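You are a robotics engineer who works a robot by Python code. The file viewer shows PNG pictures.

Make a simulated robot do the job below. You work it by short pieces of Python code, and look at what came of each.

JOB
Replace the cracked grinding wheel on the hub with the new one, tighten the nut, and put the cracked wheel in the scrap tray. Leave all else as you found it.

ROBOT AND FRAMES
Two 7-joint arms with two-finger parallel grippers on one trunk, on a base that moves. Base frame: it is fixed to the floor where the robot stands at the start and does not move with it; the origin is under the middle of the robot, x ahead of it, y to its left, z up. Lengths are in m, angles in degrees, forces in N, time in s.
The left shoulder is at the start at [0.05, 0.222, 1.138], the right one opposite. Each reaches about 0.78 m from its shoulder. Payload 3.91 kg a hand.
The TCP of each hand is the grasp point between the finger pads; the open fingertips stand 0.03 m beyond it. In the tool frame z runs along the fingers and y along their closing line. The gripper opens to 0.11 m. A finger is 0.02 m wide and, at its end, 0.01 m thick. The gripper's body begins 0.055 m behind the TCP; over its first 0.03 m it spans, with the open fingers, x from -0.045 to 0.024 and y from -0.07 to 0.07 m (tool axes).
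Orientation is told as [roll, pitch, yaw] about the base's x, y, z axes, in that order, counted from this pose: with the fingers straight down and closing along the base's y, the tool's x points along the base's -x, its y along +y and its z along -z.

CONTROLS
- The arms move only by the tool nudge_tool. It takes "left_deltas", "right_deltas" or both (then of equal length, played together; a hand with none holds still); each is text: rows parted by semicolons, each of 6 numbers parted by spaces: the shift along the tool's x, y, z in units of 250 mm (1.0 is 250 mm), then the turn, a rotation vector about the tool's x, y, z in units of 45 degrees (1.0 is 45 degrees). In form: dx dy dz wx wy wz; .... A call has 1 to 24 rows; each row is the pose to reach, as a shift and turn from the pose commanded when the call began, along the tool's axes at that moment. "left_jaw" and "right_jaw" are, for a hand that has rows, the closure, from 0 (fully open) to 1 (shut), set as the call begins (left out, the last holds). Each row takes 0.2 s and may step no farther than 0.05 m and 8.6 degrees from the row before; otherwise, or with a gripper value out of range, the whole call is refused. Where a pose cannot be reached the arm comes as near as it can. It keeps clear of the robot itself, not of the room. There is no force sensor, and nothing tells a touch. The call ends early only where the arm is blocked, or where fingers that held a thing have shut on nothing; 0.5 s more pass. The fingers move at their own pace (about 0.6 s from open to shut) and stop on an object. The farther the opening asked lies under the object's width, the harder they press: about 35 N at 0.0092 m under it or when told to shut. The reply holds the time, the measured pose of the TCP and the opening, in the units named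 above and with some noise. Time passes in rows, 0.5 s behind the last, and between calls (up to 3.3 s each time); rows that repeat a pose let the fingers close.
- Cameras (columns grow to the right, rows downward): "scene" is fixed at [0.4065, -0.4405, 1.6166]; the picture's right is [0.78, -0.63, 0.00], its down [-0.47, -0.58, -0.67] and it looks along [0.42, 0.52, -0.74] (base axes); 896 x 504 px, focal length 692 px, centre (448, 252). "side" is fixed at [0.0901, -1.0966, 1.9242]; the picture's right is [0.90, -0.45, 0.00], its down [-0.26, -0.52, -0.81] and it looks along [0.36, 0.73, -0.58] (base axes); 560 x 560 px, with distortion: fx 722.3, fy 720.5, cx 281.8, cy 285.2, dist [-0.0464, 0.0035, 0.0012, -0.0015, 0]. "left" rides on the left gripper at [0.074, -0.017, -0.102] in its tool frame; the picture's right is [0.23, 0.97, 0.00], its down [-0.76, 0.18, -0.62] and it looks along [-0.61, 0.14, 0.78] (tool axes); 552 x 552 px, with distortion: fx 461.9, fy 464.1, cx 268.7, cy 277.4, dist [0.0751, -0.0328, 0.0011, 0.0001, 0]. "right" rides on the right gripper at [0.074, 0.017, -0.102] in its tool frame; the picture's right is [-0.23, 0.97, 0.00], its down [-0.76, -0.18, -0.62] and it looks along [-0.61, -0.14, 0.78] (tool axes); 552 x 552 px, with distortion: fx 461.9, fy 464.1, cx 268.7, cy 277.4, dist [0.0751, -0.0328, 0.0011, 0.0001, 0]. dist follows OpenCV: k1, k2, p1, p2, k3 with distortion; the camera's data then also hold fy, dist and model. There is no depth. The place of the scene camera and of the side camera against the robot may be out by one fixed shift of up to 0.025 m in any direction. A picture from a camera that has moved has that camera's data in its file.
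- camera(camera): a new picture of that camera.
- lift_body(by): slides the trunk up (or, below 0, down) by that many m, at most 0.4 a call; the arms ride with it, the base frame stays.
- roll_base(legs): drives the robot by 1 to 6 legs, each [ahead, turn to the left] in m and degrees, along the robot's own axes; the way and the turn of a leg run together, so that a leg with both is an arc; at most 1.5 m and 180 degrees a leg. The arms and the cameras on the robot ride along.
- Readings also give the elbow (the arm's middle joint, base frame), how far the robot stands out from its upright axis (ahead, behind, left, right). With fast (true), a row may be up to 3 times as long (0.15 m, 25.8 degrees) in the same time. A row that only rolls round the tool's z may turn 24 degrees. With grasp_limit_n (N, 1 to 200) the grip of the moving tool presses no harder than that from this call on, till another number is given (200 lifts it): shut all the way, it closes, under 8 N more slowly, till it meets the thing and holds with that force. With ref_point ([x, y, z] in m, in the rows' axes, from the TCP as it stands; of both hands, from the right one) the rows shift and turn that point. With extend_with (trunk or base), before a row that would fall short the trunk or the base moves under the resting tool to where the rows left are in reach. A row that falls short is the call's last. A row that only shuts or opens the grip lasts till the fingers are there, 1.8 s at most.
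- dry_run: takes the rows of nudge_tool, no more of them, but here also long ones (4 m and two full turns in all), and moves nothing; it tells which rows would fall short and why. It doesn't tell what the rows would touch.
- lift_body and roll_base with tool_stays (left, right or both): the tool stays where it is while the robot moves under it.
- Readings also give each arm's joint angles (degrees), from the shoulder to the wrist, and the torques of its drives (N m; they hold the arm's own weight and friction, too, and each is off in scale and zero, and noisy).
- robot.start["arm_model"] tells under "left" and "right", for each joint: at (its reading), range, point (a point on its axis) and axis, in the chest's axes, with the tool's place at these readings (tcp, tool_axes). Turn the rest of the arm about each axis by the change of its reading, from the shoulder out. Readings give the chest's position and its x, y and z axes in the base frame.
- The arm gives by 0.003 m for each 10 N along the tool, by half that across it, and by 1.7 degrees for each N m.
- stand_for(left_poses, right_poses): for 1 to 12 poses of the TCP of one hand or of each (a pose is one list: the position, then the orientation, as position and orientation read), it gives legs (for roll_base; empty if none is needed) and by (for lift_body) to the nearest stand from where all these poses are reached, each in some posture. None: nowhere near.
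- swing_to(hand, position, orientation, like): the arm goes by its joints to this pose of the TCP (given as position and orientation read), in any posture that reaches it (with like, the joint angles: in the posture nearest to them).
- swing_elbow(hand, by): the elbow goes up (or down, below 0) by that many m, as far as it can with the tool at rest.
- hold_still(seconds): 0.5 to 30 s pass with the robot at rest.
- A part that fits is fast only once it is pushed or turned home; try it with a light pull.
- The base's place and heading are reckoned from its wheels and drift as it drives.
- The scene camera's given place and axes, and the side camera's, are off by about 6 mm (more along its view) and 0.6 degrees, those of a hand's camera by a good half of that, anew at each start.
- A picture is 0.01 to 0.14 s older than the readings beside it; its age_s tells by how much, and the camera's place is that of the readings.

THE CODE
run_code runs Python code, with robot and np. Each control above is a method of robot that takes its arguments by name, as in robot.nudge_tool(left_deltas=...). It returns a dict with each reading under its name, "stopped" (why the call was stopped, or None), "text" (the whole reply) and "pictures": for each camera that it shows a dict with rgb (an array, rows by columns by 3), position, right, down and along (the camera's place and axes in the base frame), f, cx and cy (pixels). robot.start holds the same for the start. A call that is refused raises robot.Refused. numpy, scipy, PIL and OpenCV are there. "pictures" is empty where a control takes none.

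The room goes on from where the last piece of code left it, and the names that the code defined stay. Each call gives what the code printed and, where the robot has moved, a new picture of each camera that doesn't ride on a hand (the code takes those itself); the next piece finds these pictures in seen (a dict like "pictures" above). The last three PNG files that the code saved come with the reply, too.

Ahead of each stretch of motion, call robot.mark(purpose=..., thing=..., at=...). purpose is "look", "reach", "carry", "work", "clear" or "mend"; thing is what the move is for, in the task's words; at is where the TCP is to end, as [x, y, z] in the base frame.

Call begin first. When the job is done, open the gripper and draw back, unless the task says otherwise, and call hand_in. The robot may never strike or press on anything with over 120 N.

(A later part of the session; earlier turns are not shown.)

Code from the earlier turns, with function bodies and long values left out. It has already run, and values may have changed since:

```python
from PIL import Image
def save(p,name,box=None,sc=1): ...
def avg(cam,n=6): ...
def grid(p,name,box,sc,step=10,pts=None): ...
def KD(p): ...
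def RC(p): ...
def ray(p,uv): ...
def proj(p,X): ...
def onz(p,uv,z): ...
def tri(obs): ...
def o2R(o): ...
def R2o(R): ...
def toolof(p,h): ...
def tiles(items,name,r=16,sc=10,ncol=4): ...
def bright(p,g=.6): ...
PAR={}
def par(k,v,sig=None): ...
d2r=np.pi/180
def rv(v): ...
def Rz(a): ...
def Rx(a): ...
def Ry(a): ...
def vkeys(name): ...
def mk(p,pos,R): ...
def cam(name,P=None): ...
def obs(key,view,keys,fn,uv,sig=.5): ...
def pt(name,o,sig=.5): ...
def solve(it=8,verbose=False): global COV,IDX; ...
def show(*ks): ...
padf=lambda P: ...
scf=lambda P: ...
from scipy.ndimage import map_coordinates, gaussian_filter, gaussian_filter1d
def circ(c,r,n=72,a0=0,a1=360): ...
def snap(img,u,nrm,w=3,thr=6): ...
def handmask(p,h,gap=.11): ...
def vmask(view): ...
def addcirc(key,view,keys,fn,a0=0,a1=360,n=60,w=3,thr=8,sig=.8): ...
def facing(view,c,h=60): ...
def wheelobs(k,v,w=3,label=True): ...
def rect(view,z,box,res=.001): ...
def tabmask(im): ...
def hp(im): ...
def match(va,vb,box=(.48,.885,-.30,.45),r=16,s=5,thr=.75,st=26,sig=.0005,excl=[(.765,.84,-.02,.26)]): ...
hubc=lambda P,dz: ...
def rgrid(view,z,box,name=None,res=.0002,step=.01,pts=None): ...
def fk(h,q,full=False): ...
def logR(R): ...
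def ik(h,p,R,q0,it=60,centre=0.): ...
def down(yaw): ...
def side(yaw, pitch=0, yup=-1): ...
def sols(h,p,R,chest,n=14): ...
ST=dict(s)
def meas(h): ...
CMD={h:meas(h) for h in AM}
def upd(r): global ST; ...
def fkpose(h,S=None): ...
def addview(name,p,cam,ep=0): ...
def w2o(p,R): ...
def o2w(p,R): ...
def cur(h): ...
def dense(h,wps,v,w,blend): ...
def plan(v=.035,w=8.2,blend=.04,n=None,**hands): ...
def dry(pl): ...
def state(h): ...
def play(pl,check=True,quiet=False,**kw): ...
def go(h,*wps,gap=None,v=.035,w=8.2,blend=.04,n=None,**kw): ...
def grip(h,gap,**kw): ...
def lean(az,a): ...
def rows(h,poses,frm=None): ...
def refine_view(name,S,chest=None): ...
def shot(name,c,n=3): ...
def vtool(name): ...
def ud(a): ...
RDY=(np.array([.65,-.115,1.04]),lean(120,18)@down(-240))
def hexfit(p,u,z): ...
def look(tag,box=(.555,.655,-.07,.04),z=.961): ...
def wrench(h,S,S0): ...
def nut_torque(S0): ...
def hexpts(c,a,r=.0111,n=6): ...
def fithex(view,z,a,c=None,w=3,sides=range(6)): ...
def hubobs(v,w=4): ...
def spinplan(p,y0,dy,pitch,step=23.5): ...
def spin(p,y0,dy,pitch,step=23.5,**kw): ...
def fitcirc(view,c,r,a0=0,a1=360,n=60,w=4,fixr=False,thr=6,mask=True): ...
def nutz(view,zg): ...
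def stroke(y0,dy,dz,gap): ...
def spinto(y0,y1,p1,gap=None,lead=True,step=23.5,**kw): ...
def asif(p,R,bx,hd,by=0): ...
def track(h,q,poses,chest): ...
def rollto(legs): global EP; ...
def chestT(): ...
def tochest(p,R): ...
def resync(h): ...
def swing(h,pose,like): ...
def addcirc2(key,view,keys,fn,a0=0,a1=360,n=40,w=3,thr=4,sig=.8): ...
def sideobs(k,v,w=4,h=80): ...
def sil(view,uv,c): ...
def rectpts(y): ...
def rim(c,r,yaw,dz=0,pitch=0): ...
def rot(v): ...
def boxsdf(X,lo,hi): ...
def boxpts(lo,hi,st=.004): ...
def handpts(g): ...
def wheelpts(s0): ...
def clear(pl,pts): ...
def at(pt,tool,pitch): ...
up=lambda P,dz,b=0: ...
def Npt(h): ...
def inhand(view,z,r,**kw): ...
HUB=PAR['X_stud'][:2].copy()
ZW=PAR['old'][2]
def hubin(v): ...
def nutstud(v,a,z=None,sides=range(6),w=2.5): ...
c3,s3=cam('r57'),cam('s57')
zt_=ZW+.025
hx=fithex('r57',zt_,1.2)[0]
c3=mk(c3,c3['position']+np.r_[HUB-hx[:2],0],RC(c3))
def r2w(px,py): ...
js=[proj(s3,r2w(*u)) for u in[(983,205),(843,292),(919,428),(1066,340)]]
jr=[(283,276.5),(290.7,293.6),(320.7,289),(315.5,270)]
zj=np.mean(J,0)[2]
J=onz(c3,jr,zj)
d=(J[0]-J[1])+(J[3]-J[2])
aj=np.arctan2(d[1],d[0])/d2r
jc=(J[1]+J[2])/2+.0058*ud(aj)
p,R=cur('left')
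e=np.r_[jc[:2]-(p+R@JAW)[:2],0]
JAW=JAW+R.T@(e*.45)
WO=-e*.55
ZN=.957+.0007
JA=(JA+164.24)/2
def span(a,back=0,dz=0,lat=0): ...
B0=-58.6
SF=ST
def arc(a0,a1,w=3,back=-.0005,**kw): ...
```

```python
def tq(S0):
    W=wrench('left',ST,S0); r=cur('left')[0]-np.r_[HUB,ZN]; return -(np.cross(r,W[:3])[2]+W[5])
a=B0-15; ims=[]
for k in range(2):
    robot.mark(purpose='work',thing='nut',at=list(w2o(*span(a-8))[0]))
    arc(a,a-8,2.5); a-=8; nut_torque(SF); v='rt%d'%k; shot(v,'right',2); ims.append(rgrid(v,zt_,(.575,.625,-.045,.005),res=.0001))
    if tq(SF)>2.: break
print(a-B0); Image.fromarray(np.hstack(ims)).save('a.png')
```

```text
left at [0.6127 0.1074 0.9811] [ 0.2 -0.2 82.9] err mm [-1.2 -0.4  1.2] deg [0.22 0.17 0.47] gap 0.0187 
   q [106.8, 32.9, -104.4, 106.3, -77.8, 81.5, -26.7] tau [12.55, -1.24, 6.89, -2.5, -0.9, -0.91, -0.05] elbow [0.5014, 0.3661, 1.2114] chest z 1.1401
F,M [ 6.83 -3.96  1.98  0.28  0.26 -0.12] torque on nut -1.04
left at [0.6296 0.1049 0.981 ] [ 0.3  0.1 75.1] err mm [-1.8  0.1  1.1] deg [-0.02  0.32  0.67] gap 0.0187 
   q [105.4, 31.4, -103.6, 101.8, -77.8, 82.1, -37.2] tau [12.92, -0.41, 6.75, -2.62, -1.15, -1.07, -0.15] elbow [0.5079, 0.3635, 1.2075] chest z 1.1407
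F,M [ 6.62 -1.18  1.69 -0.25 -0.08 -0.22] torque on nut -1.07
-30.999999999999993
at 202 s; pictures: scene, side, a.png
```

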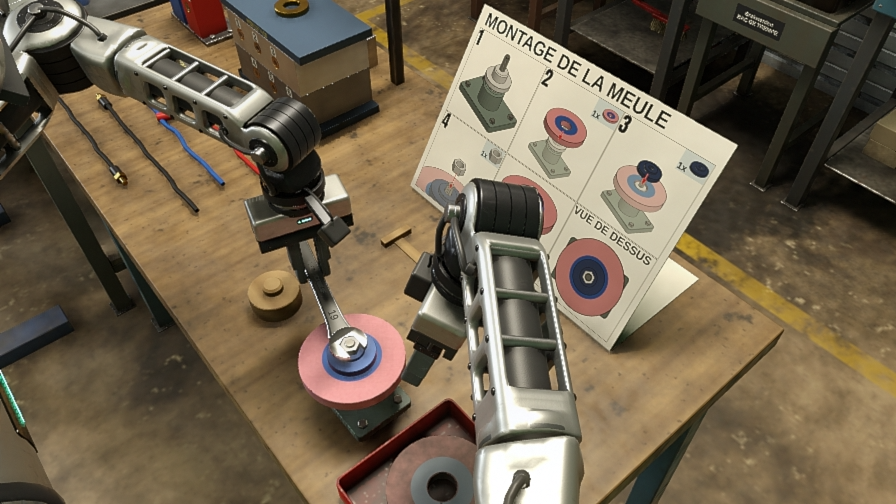

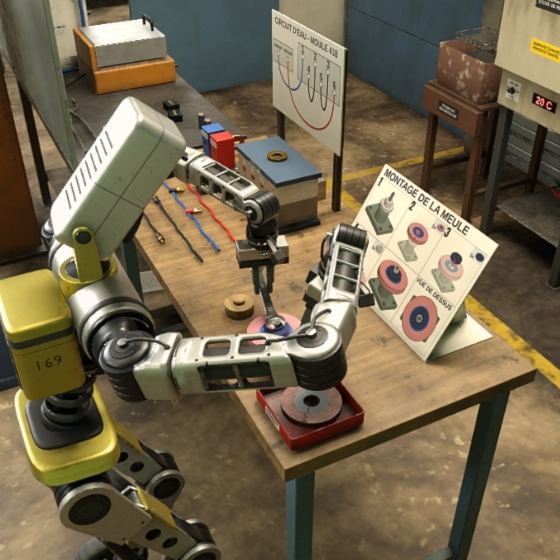

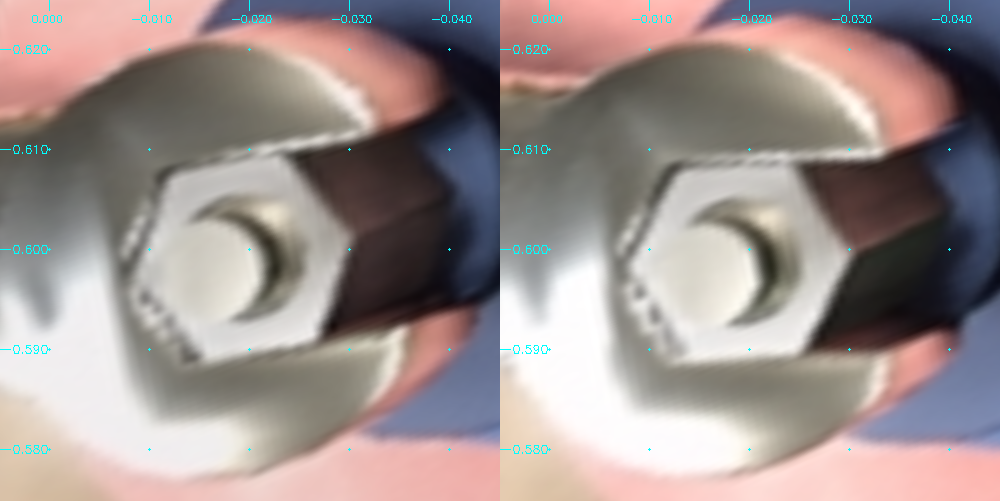

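```python
ims=[]
for k in range(2,5):
    robot.mark(purpose='work',thing='nut',at=list(w2o(*span(a-8))[0]))
    arc(a,a-8,2.5); a-=8; nut_torque(SF); v='rt%d'%k; shot(v,'right',2); ims.append(rgrid(v,zt_,(.575,.625,-.045,.005),res=.0001))
    if tq(SF)>2.1: break
print(a-B0); Image.fromarray(np.hstack(ims)).save('a.png')
```

```text
left at [0.6449 0.0997 0.9809] [ 0.2  0.2 67.1] err mm [-3.3  0.3  1. ] deg [-0.1   0.26  0.67] gap 0.0187 
   q [105.4, 29.0, -104.1, 97.0, -77.1, 82.0, -47.7] tau [13.32, -0.46, 6.72, -2.42, -1.36, -1.49, -0.09] elbow [0.5136, 0.3528, 1.2056] chest z 1.1405
F,M [ 5.35 -1.03  0.89 -0.5  -0.72 -0.15] torque on nut -0.83
left at [0.6622 0.0921 0.9817] [ 0.3  0.3 59.1] err mm [-2.   0.4  1.8] deg [-0.1   0.41  0.67] gap 0.0187 
   q [104.1, 26.3, -103.2, 91.8, -77.1, 83.1, -57.9] tau [14.03, -0.86, 7.27, -2.06, -1.22, -1.54, -0.41] elbow [0.5181, 0.3367, 1.2027] chest z 1.1405
F,M [ 5.18 -1.4   2.72 -0.49 -0.65 -0.47] torque on nut -1.13
left at [0.677  0.0836 0.981 ] [ 0.4  0.3 51.5] err mm [-1.9  1.8  1.1] deg [0.02 0.5  1.07] gap 0.0188 
   q [102.9, 23.5, -102.4, 86.8, -77.2, 83.9, -67.4] tau [15.01, -1.13, 7.42, -2.65, -1.57, -1.8, -0.33] elbow [0.5246, 0.3238, 1.1973] chest z 1.1405
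F,M [ 8.01 -3.12  3.48 -0.15 -0.59 -0.39] torque on nut -1.44
-54.99999999999999
at 206 s; pictures: scene, side, a.png
```

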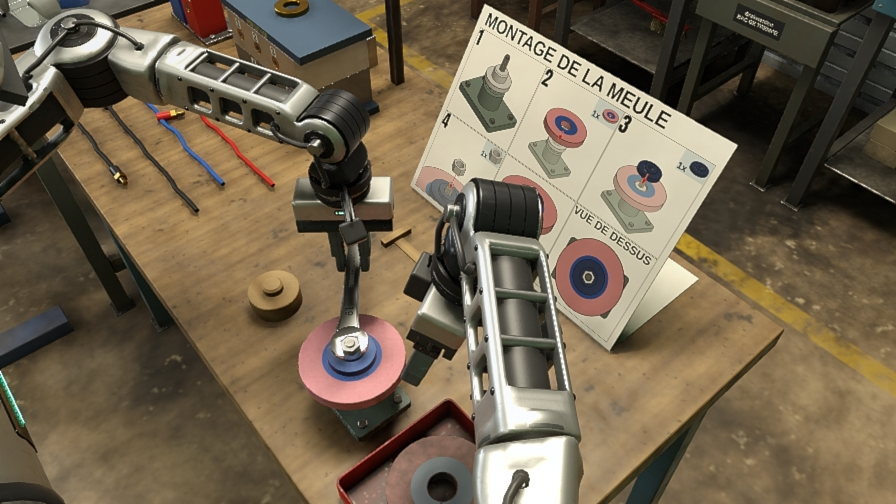

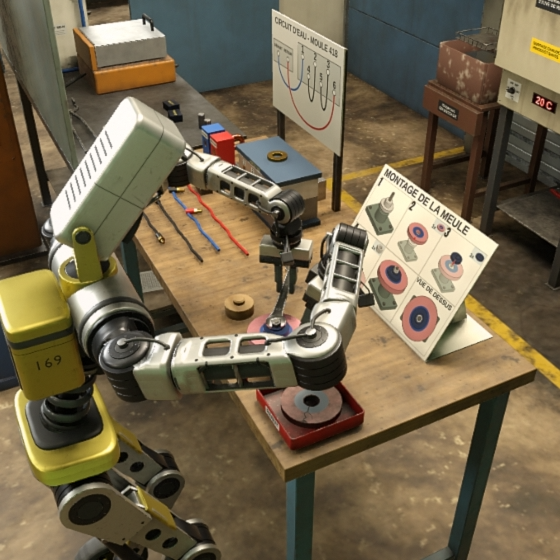

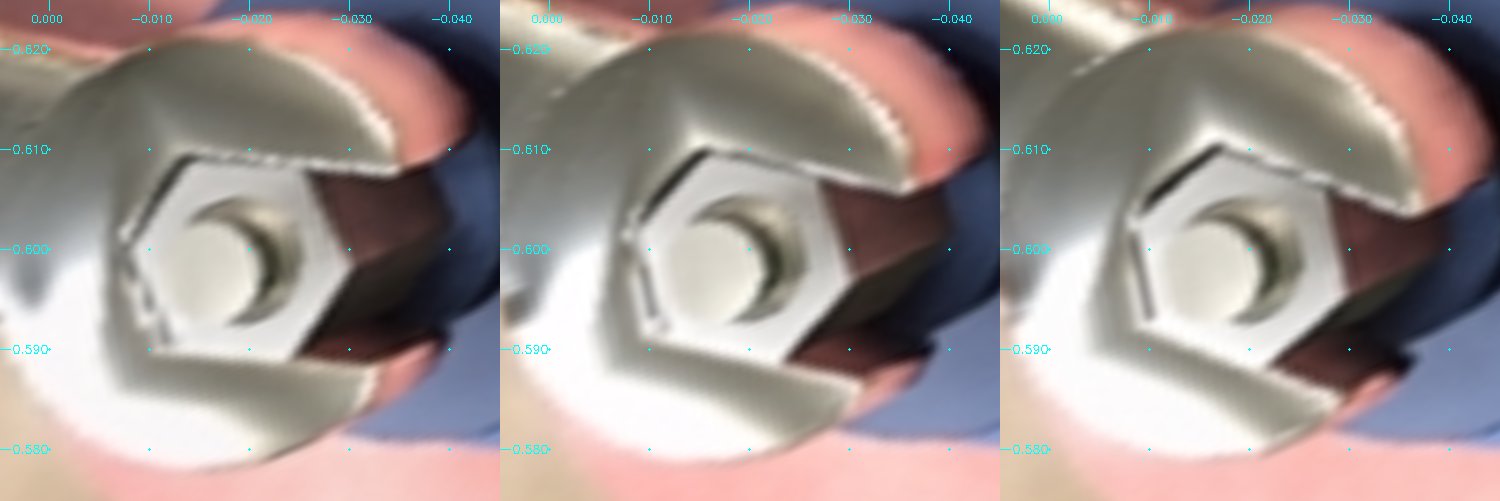

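```python
def tq2():
    t=np.array(ST['left_joint torques']); return np.hypot(t[4]+.02,t[5]+.03)/.212*.127-(t[6]-.07)
ims=[]; ZN-=.0008
for k in range(5,8):
    robot.mark(purpose='work',thing='nut',at=list(w2o(*span(a-7))[0]))
    arc(a,a-7,2.5); a-=7; nut_torque(SF); print('wrist-only',tq2()); v='rt%d'%k; shot(v,'right',2); ims.append(rgrid(v,zt_,(.575,.625,-.045,.005),res=.0001))
    if tq2()>2.6: break
print(a-B0); Image.fromarray(np.hstack(ims)).save('a.png')
```

```text
left at [0.6876 0.0733 0.9797] [ 0.5  0.5 44.5] err mm [-3.   1.7  0.6] deg [0.01 0.71 1.07] gap 0.0188 
   q [101.9, 20.6, -101.7, 82.1, -77.3, 84.7, -75.9] tau [14.45, -2.09, 6.99, -1.87, -1.3, -2.24, -0.42] elbow [0.5309, 0.3136, 1.1937] chest z 1.1405
F,M [ 6.73 -4.68  1.25 -0.3  -0.84 -0.48] torque on nut -1.51
wrist-only 2.0199417775646333
left at [0.6983 0.0632 0.98  ] [ 0.5  0.3 37.6] err mm [-2.7  3.1  0.9] deg [0.22 0.54 1.17] gap 0.0188 
   q [101.1, 17.7, -101.0, 77.7, -77.6, 85.5, -84.0] tau [16.21, -2.01, 7.55, -1.52, -1.05, -2.68, -0.43] elbow [0.5386, 0.2932, 1.191] chest z 1.1391
F,M [ 3.99 -3.64  3.47 -0.93 -1.42 -0.48] torque on nut -1.17
wrist-only 2.20319704536184
left at [0.7064 0.0516 0.9809] [ 0.6  0.5 30.8] err mm [-3.4  4.2  1.8] deg [0.27 0.73 1.37] gap 0.0189 
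   q [100.2, 14.6, -100.3, 73.3, -77.8, 86.2, -92.1] tau [15.54, -2.96, 8.23, -1.69, -0.89, -3.15, -0.53] elbow [0.5376, 0.2802, 1.1883] chest z 1.1391
F,M [ 7.78 -7.34  3.15 -0.69 -0.84 -0.59] torque on nut -1.91
wrist-only 2.540360892675233
-76.0
at 209 s; pictures: scene, side, a.png
```

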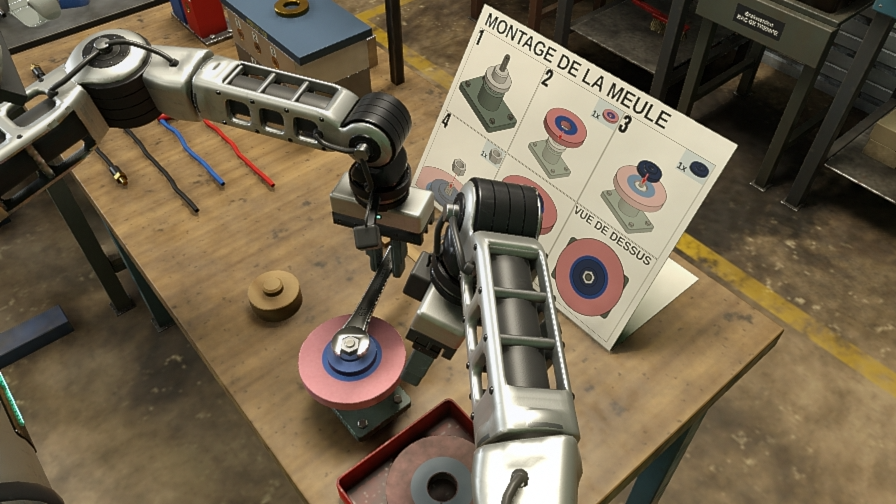

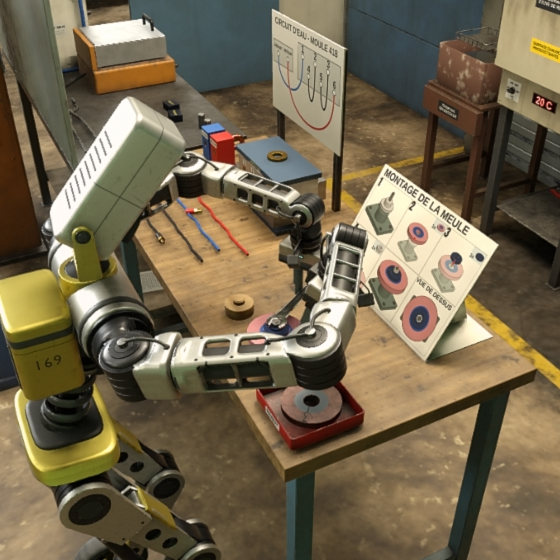

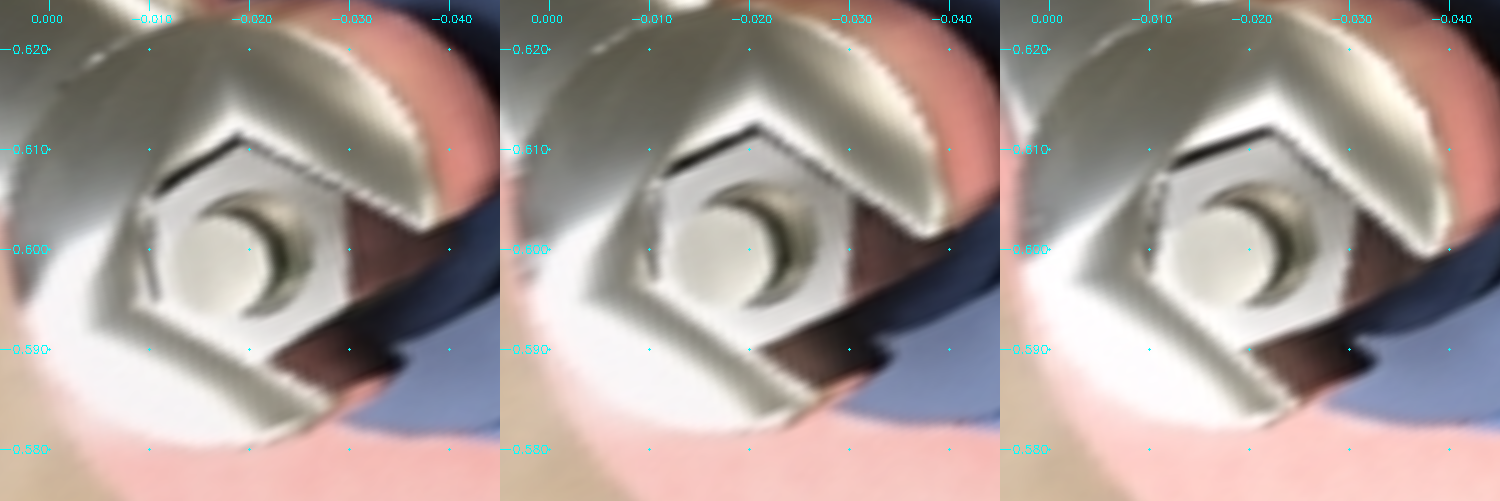

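```python
def prot(v):
    p=cam(v); fa=facing(v,PAR['old'],50); fa['n']=40
    z=ZW+.025; zs=ZW+.0275
    f=fitcirc(v,np.r_[HUB,ZW],.0349,w=5,fixr=True,**facing(v,PAR['old'],90))[0]
    u=np.r_[HUB,0]-p['position']; u[2]=0; u/=np.linalg.norm(u); g=p['rgb'].astype(float).mean(2)
    out=[]
    for zz,r,sg in((z,.0063,1),(zs,.005,-1)):
        ts=np.arange(-.0015,.00151,.00002); C=circ(np.r_[f[:2],zz],r,**fa)
        pr=np.array([map_coordinates(g,proj(p,C+t*u)[:,::-1].T,order=3).mean() for t in ts[::5]]); pr=np.interp(ts,ts[::5],pr)
        d=-sg*gaussian_filter1d(pr,8,order=1,mode='nearest'); w=np.clip(d-.6*d.max(),0,None); out.append((ts*w).sum()/w.sum())
    tn=np.linalg.norm((np.r_[HUB,z]-p['position'])[:2])/(p['position'][2]-z)
    return round((zs-z+(out[1]-out[0])/tn)*1e3,2),np.round(np.array(out)*1e3,2)
for v,an_ in(('r3','init'),('r4','init'),('r5','init-11'),('r6','init-62'),('r7','init-65'),('r57',7),('r58',7),('r59',18),('rt0',27),('rt1',35),('rt2',43),('rt3',50),('rt4',58),('rt5',65),('rt6',71),('rt7',78)): print(v,an_,prot(v))
save(np.hstack([cam(v)['rgb'][235:275,268:312] for v in('r4','r58','rt5')]),'a.png',sc=12)
```

```text
r3 init (np.float64(2.23), array([-0.27, -0.64]))
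r4 init (np.float64(2.23), array([-0.37, -0.74]))
r5 init-11 (np.float64(2.12), array([-0.3 , -0.83]))
r6 init-62 (np.float64(1.73), array([ 0.36, -0.73]))
r7 init-65 (np.float64(1.72), array([ 0.36, -0.73]))
r57 7 (np.float64(1.85), array([ 0.1, -0.8]))
r58 7 (np.float64(1.88), array([ 0.16, -0.69]))
r59 18 (np.float64(2.07), array([-0.16, -0.74]))
rt0 27 (np.float64(1.9), array([ 0.09, -0.74]))
rt1 35 (np.float64(2.25), array([-0.26, -0.6 ]))
rt2 43 (np.float64(2.43), array([-0.57, -0.66]))
rt3 50 (np.float64(2.48), array([-0.69, -0.72]))
rt4 58 (np.float64(2.41), array([-0.57, -0.7 ]))
rt5 65 (np.float64(2.22), array([-0.4 , -0.78]))
rt6 71 (np.float64(1.97), array([-0.18, -0.91]))
rt7 78 (np.float64(1.84), array([-0.07, -0.97]))
at 209 s; pictures: a.png
```

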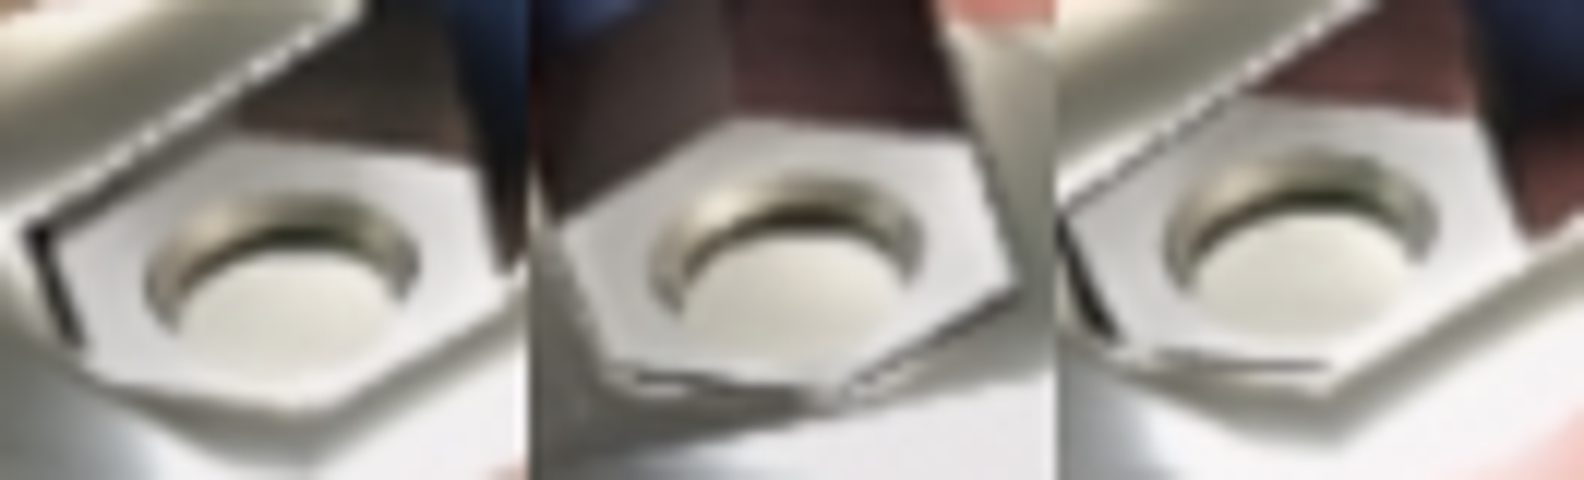

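```python
def prot2(v,ang):
    p=cam(v); fa=facing(v,PAR['old'],50); fa['n']=40
    z=ZW+.025; zs=ZW+.0275
    f=fitcirc(v,np.r_[HUB,ZW],.0349,w=5,fixr=True,**facing(v,PAR['old'],90))[0]
    u=np.r_[HUB,0]-p['position']; u[2]=0; u/=np.linalg.norm(u); g=(p['rgb'].astype(float)/255)[...,1]**2.2
    nn=min([ang+30+60*k for k in range(-6,6)],key=lambda x:abs(x+72))
    E=np.r_[f[:2],z]+.0095*ud(nn)+np.outer(np.linspace(-.003,.003,30),ud(nn+90)); out=[]
    for C in(E,circ(np.r_[f[:2],zs],.005,**fa)):
        ts=np.arange(-.002,.00201,.00005)
        pr=np.array([map_coordinates(g,proj(p,C+t*u)[:,::-1].T,order=3).mean() for t in ts])
        d=gaussian_filter1d(pr,3,order=1,mode='nearest'); w=np.clip(d-.5*d.max(),0,None); out.append((ts*w).sum()/w.sum())
    tn=np.linalg.norm((np.r_[HUB,z]-p['position'])[:2])/(p['position'][2]-z)
    return round(float(zs-z+(out[1]-out[0])/tn)*1e3,2),np.round(np.array(out)*1e3,2)
for v,an_,ang in(('r3','init',.6),('r4','init',.6),('r5','init-11',12),('r6','init-62',3),('r7','init-65',5.8)): print(v,an_,prot2(v,ang))
for v,an_ in(('r57',7),('r58',7),('r59',18),('rt0',27),('rt1',35),('rt2',43),('rt3',50),('rt4',58),('rt5',65),('rt6',71),('rt7',78)): print(v,an_,prot2(v,8.2-an_))
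```

```text
r3 init (2.47, array([-0.37, -0.41]))
r4 init (2.5, array([-0.51, -0.52]))
r5 init-11 (2.39, array([-0.48, -0.63]))
r6 init-62 (2.19, array([-0.13, -0.55]))
r7 init-65 (2.17, array([-0.06, -0.51]))
r57 7 (2.42, array([-0.51, -0.61]))
r58 7 (2.48, array([-0.43, -0.46]))
r59 18 (2.46, array([-0.51, -0.56]))
rt0 27 (2.41, array([-0.39, -0.51]))
rt1 35 (2.42, array([-0.28, -0.39]))
rt2 43 (2.43, array([-0.34, -0.43]))
rt3 50 (2.49, array([-0.53, -0.54]))
rt4 58 (2.63, array([-0.68, -0.51]))
rt5 65 (2.55, array([-0.69, -0.63]))
rt6 71 (2.56, array([-0.83, -0.75]))
rt7 78 (2.54, array([-0.89, -0.83]))
at 209 s; pictures: none, as the robot has not moved
```

```python
REST=(np.array([.625,-.265,1.10]),RDY[1])
print(dry(plan(right=[REST])),dry(plan(left=[span(x,-.0005) for x in np.linspace(a,a-50,11)[1:]],blend=0)))
robot.mark(purpose='clear',thing='nut',at=list(w2o(*REST)[0]))
go('right',REST,v=.03); state('left')
ims=[]
for k in range(8,10):
    robot.mark(purpose='work',thing='nut',at=list(w2o(*span(a-11))[0]))
    arc(a,a-11,2.5); a-=11; nut_torque(SF); print('wrist-only',tq2()); v='rt%d'%k; shot(v,'right',2); ims.append(rgrid(v,zt_,(.575,.625,-.045,.005),res=.0001))
    if tq2()>3.6: break
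print(a-B0); shot('s60','scene'); Image.fromarray(np.hstack(ims+[rgrid('s60',zt_,(.575,.625,-.045,.005),res=.0001)])).save('a.png')
```

```text
every row is in reach every row is in reach
right at [ 0.6254 -0.2646  1.0996] [  0.2 -17.8 119.9] err mm [ 0.4  0.4 -0.4] deg [-0.27  0.07 -0.03] gap 0.0752 
   q [108.4, 57.3, -88.9, 91.1, -61.1, 103.9, 100.4] tau [8.44, -2.43, 6.32, -0.96, 0.38, 0.0, -0.14] elbow [0.4226, -0.4589, 1.1974] chest z 1.1391
left at [0.7069 0.0498 0.9801] [ 0.4  0.6 30.4] err mm [-2.9  2.4  1. ] deg [0.05 0.72 0.97] gap 0.0189 
   q [100.2, 14.6, -100.3, 73.2, -77.7, 86.1, -92.5] tau [16.04, -1.87, 7.75, -1.48, -0.83, -2.7, -0.36] elbow [0.5376, 0.2802, 1.1883] chest z 1.1391
left at [0.7179 0.0308 0.9799] [ 0.8  0.6 20.3] err mm [-2.5  5.3  0.8] deg [0.56 0.83 1.87] gap 0.0189 
   q [99.1, 9.5, -99.5, 66.2, -78.1, 87.4, -104.4] tau [16.48, -3.75, 8.18, -0.85, -0.66, -3.59, -0.57] elbow [0.5452, 0.255, 1.1837] chest z 1.1391
F,M [ 4.67 -7.75  3.53 -1.01 -1.58 -0.63] torque on nut -1.77
wrist-only 2.806830051986104
left at [0.7262 0.0095 0.9794] [0.8 0.6 9.5] err mm [-0.4  7.5  0.3] deg [0.7  0.71 2.07] gap 0.0191 
   q [98.2, 4.3, -98.7, 59.7, -78.7, 88.4, -116.3] tau [16.37, -5.58, 8.42, -0.4, -0.14, -4.11, -0.71] elbow [0.5449, 0.2228, 1.1791] chest z 1.1397
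F,M [  7.49 -12.81   3.36  -0.71  -0.98  -0.77] torque on nut -2.55
wrist-only 3.2252078735833116
-98.0
at 215 s; pictures: scene, side, a.png
```

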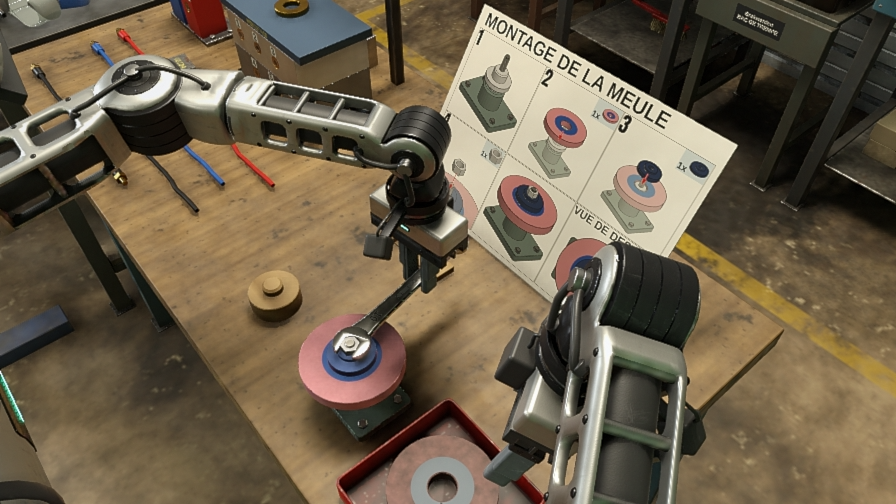

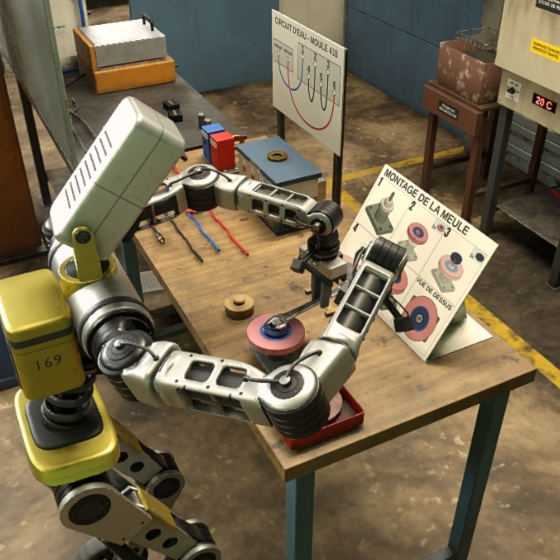

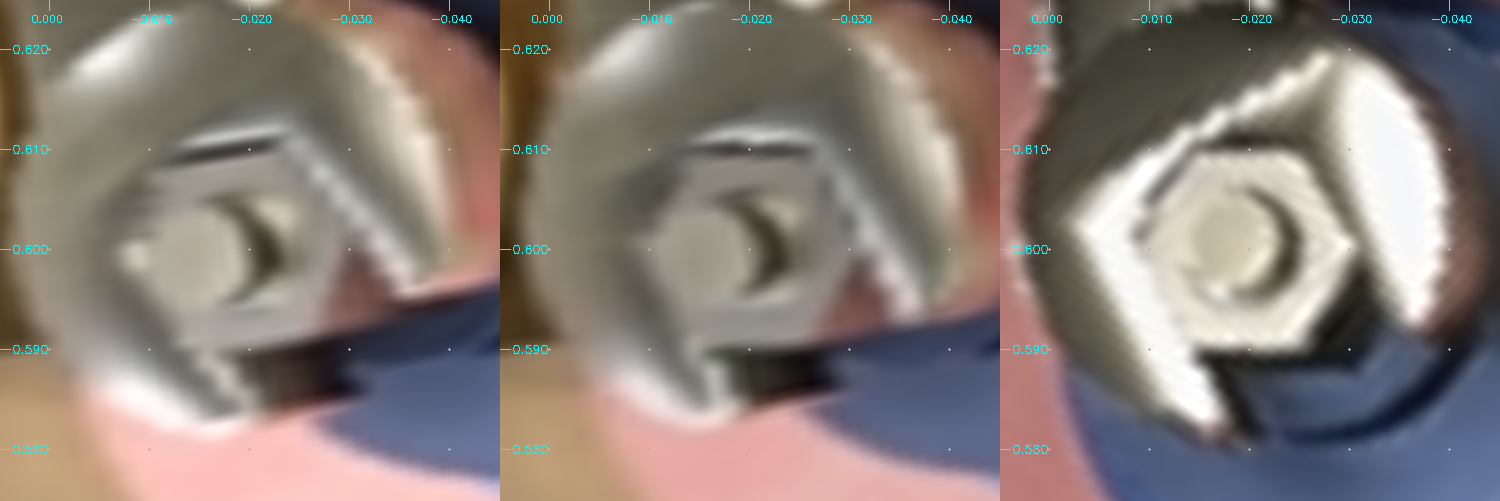

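```python
ims=[]
for k in range(10,12):
    robot.mark(purpose='work',thing='nut',at=list(w2o(*span(a-14.5))[0]))
    arc(a,a-14.5,2.5); a-=14.5; nut_torque(SF); print('wrist-only',tq2()); v='st%d'%k; shot(v,'scene',3); ims.append(rgrid(v,zt_,(.575,.625,-.045,.005),res=.0001))
    if tq2()>4.1 or ST['left_finger_gap']>.0205: break
print(a-B0); shot('r61','right'); Image.fromarray(np.hstack(ims+[rgrid('r61',zt_,(.575,.625,-.045,.005),res=.0001)])).save('a.png')
```

```text
left at [ 0.7267 -0.021   0.9794] [ 1.   0.7 -4.7] err mm [-1.   9.   0.3] deg [1.07 0.59 2.37] gap 0.0198 
   q [97.3, -2.0, -97.9, 52.3, -79.4, 89.5, -131.3] tau [16.87, -7.44, 9.5, 1.71, 0.92, -4.63, -0.83] elbow [0.5458, 0.1952, 1.1719] chest z 1.1397
F,M [ -2.51 -11.98   4.82  -1.87  -2.4   -0.92] torque on nut -2.47
wrist-only 3.712607437922612
left at [ 0.7251 -0.0487  0.9795] [  1.3   0.7 -19. ] err mm [ 4.3 12.6  0.4] deg [1.46 0.21 2.56] gap 0.0202 
   q [96.8, -7.6, -97.2, 46.6, -80.2, 90.2, -145.4] tau [15.71, -11.08, 10.16, 4.05, 2.7, -4.52, -0.81] elbow [0.5405, 0.1645, 1.1744] chest z 1.1394
F,M [-10.15 -15.33   4.67  -2.18  -2.37  -0.92] torque on nut -3.2
wrist-only 4.024818949491386
-127.0
at 218 s; pictures: scene, side, a.png
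```

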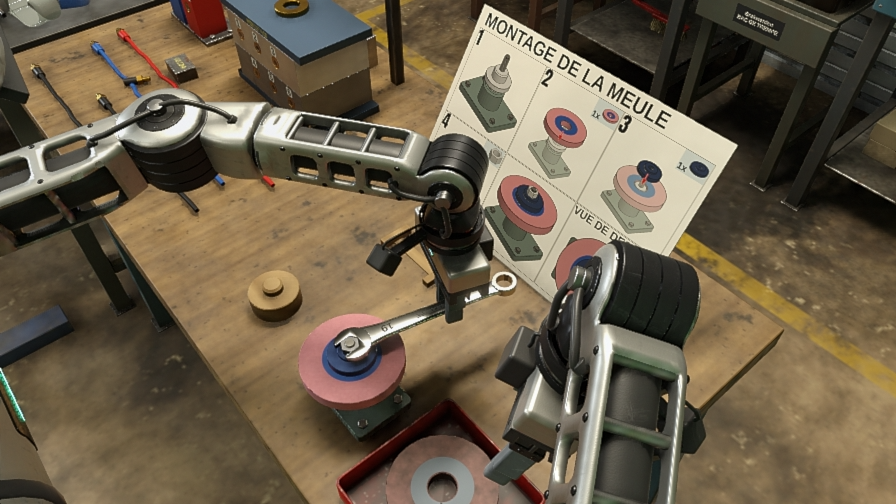

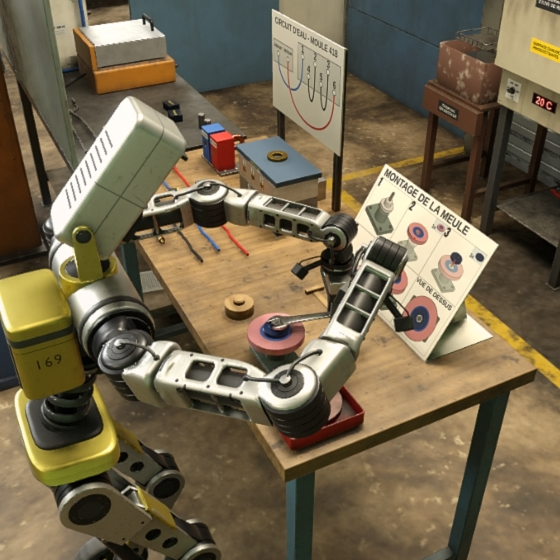

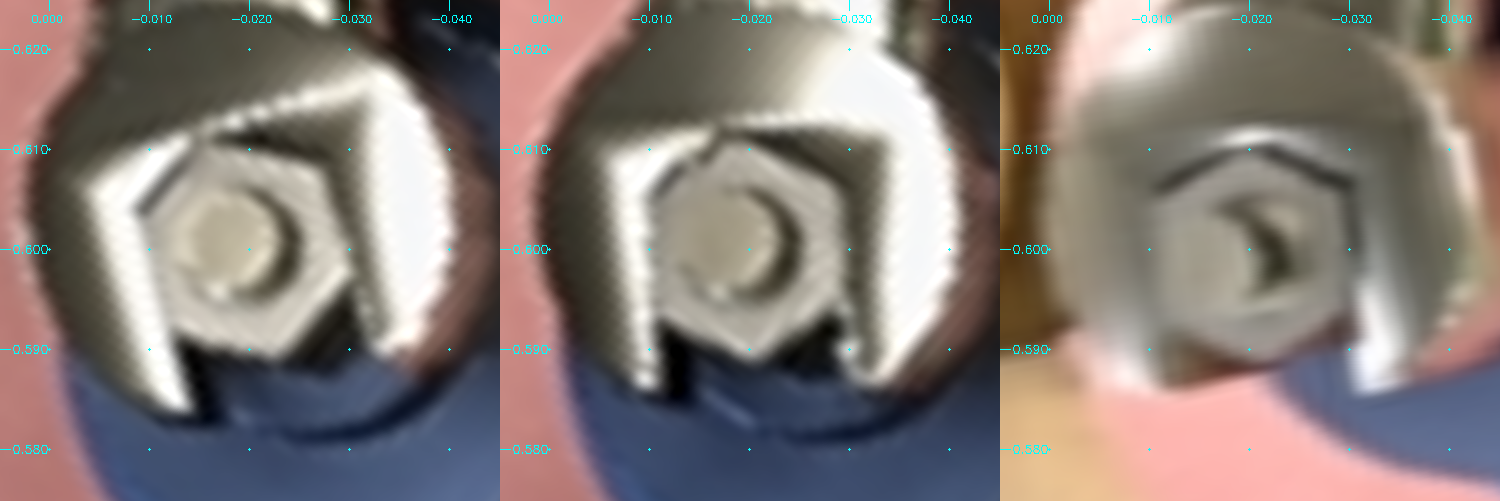

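```python
robot.mark(purpose='clear',thing='nut',at=list(w2o(*span(-178.5,.035))[0]))
arc(a,-178.5,2.,back=.0005); a=-178.5; nut_torque(SF); print(tq2())
look('62',z=zt_); shot('l62','left')
save(np.hstack([cam(v)['rgb'][:400,150:420] for v in('l5','l62')]),'c.png',sc=2)
```

```text
left at [ 0.726  -0.0466  0.9792] [ -0.2   0.1 -14.7] err mm [-0.2 -0.4  0.1] deg [-0.17  0.15 -0.23] gap 0.0188 
   q [96.8, -5.7, -96.9, 49.0, -79.8, 88.8, -140.6] tau [16.13, 1.56, 5.37, -1.14, -0.18, -0.69, 0.0] elbow [0.5433, 0.1746, 1.1726] chest z 1.1396
F,M [-7.43  8.8   6.16 -1.97 -1.9  -0.05] torque on nut 0.85
0.4768295678276235
at 220 s; pictures: scene, side, a.png, c.png
```

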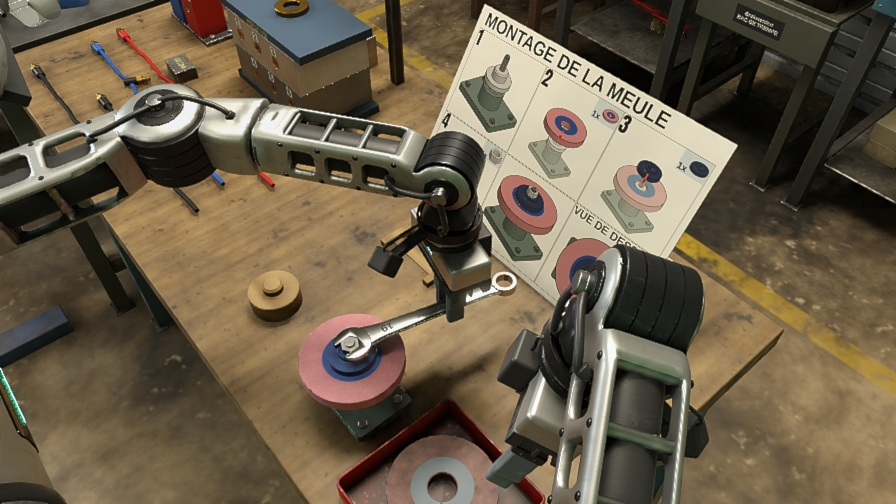

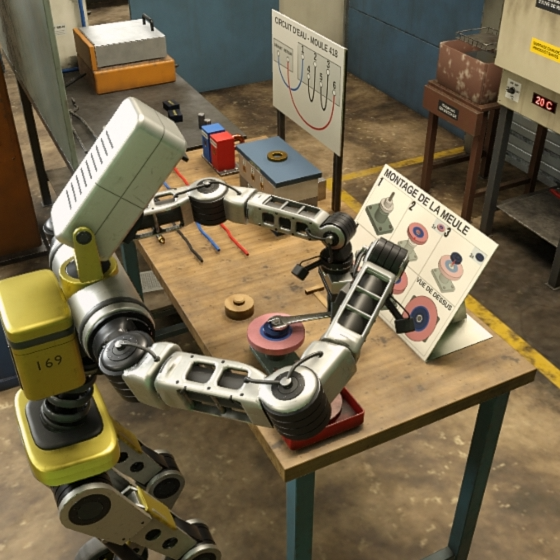

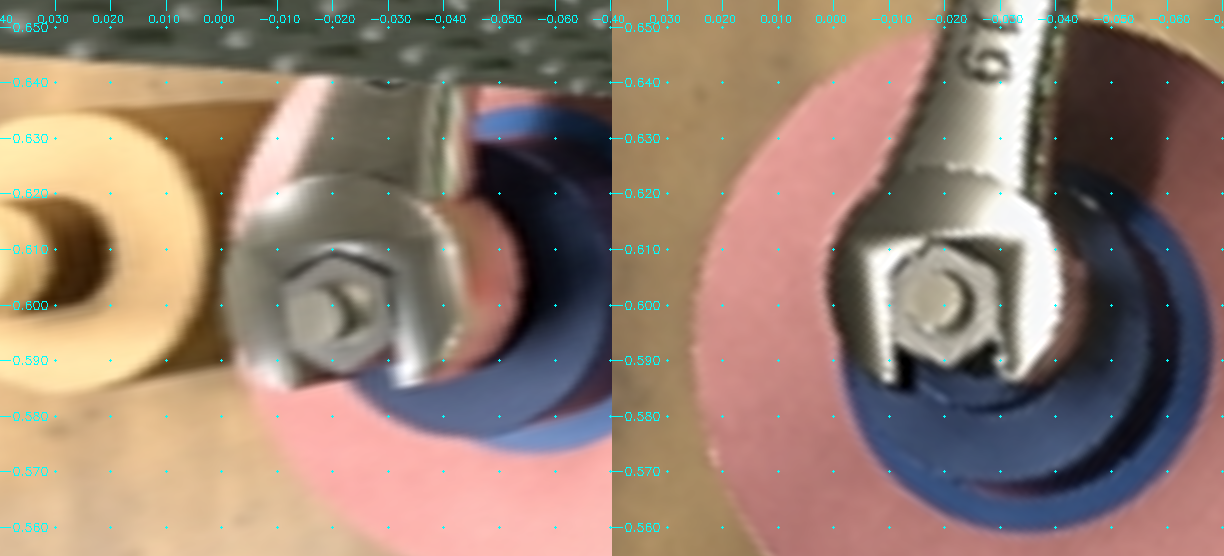

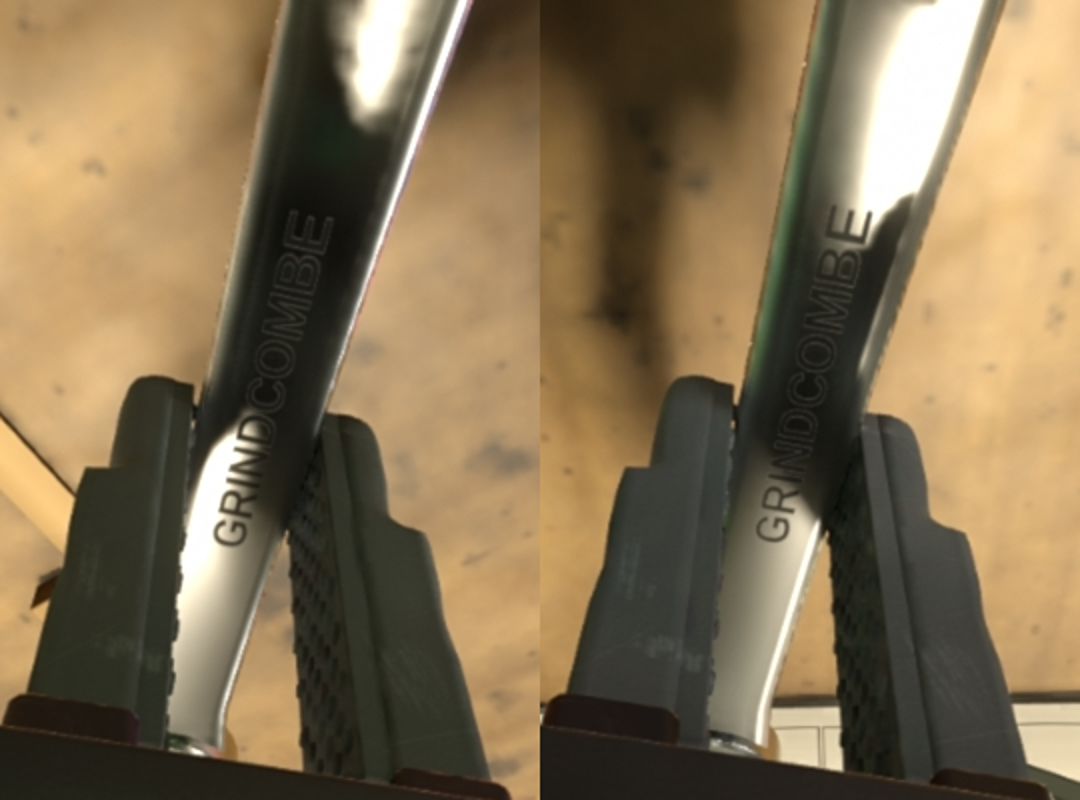

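```python
SPR=(np.array([.7945,.1385,.896]),down(90.2))
pl=plan(left=[span(-177.5,.026,.004),(np.array([.76,-.02,1.012]),down(0)),(SPR[0]+[0,-.005,.09],down(85)),(SPR[0]+[0,0,.008],SPR[1])],v=.025,w=7.5,blend=.03)
pl['left']=[w2o(*span(-177.7,.003)),w2o(*span(-177.5,.007,.0005))]+pl['left']
for p,R in pl['left']:
    p,R=o2w(p,R); j=p+R@JAW; print(np.round(j-np.r_[HUB,ZW],3),np.round(p+R@[-.091,0,.021],3),round(R2o(R)[2],1))
print(dry(pl))
```

```text
[0.004 0.001 0.02 ] [ 0.817 -0.066  0.958] -13.7
[0.008 0.001 0.02 ] [ 0.822 -0.065  0.959] -13.5
[0.013 0.001 0.021] [ 0.826 -0.067  0.96 ] -14.0
[ 0.028 -0.001  0.034] [ 0.844 -0.049  0.972] -8.7
[ 0.031 -0.004  0.045] [ 0.85  -0.024  0.984] -1.4
[ 0.036 -0.008  0.049] [0.853 0.    0.987] 5.9
[ 0.042 -0.01   0.048] [0.854 0.025 0.987] 13.3
[ 0.05  -0.013  0.046] [0.854 0.049 0.985] 20.6
[ 0.061 -0.014  0.044] [0.852 0.073 0.982] 28.0
[ 0.073 -0.014  0.042] [0.849 0.096 0.98 ] 35.3
[ 0.086 -0.013  0.039] [0.844 0.119 0.978] 42.7
[ 0.101 -0.011  0.037] [0.839 0.14  0.976] 50.0
[ 0.118 -0.007  0.035] [0.832 0.16  0.973] 57.3
[ 0.135 -0.001  0.033] [0.825 0.179 0.971] 64.7
[0.154 0.007 0.03 ] [0.817 0.197 0.969] 72.0
[0.172 0.016 0.024] [0.809 0.213 0.962] 79.4
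[0.189 0.026 0.006] [0.801 0.225 0.944] 85.9
[ 0.194  0.028 -0.019] [0.798 0.227 0.92 ] 87.9
[ 0.197  0.029 -0.043] [0.795 0.229 0.895] 89.4
[ 0.199  0.03  -0.055] [0.794 0.229 0.883] 90.2
every row is in reach
at 220 s; pictures: scene, side
```

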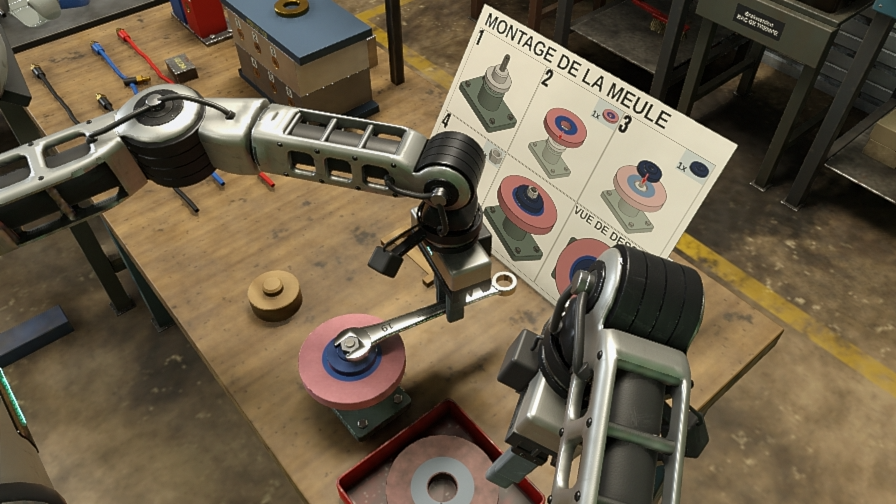

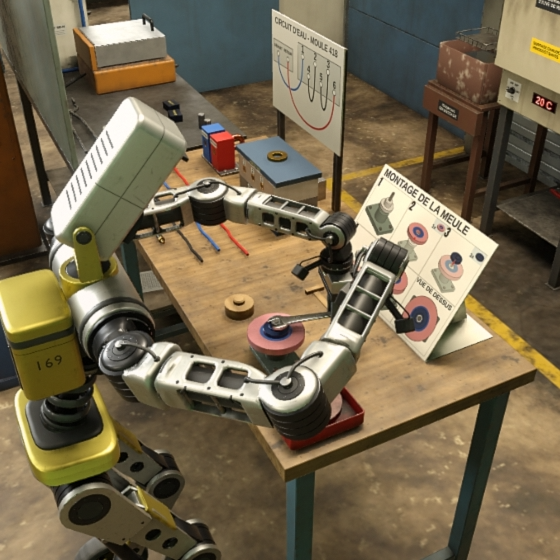

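```python
first=[w2o(*span(-177.6,b,z)) for b,z in((.003,0),(.008,.0005),(.015,.002),(.023,.006))]
keep=CMD['left']; CMD['left']=first[-1]
pl=plan(left=[(np.array([.762,-.015,1.008]),down(0)),(SPR[0]+[0,-.005,.09],down(85)),(SPR[0]+[0,0,.008],SPR[1])],v=.022,w=7.5,blend=.03)
CMD['left']=keep; pl['left']=first+pl['left']
robot.mark(purpose='carry',thing='spanner',at=list(w2o(*SPR)[0]))
print(len(pl['left'])); play(pl)
shot('l63','left'); look('63',z=zt_); print(fithex('s63',zt_,3,w=2),fithex('r63',zt_,3,w=2),vtool('l63')[0],vtool('l3')[0])
save(np.hstack([cam(v)['rgb'][:400,130:440] for v in('l3','l63')]),'c.png',sc=2)
```

```text
22
left at [0.7937 0.1374 0.9036] [-0.  -0.2 90.3] err mm [-0.8 -1.1 -0.4] deg [0.2  0.   0.11] gap 0.0188 
   q [90.9, 13.0, -104.6, 46.4, -79.4, 80.2, -57.5] tau [16.91, -0.46, 4.46, -0.97, 0.04, -0.05, 0.01] elbow [0.546, 0.2715, 1.1393] chest z 1.1394
(array([ 0.6   , -0.0196,  4.3558,  0.0099]), np.float64(0.18247321996847446)) (array([ 0.6003, -0.0207,  5.3156,  0.0095]), np.float64(0.24181973229755896)) [0.7944 0.1379 0.9041] [0.7929 0.1378 0.896 ]
at 224 s; pictures: scene, side, a.png, c.png
```

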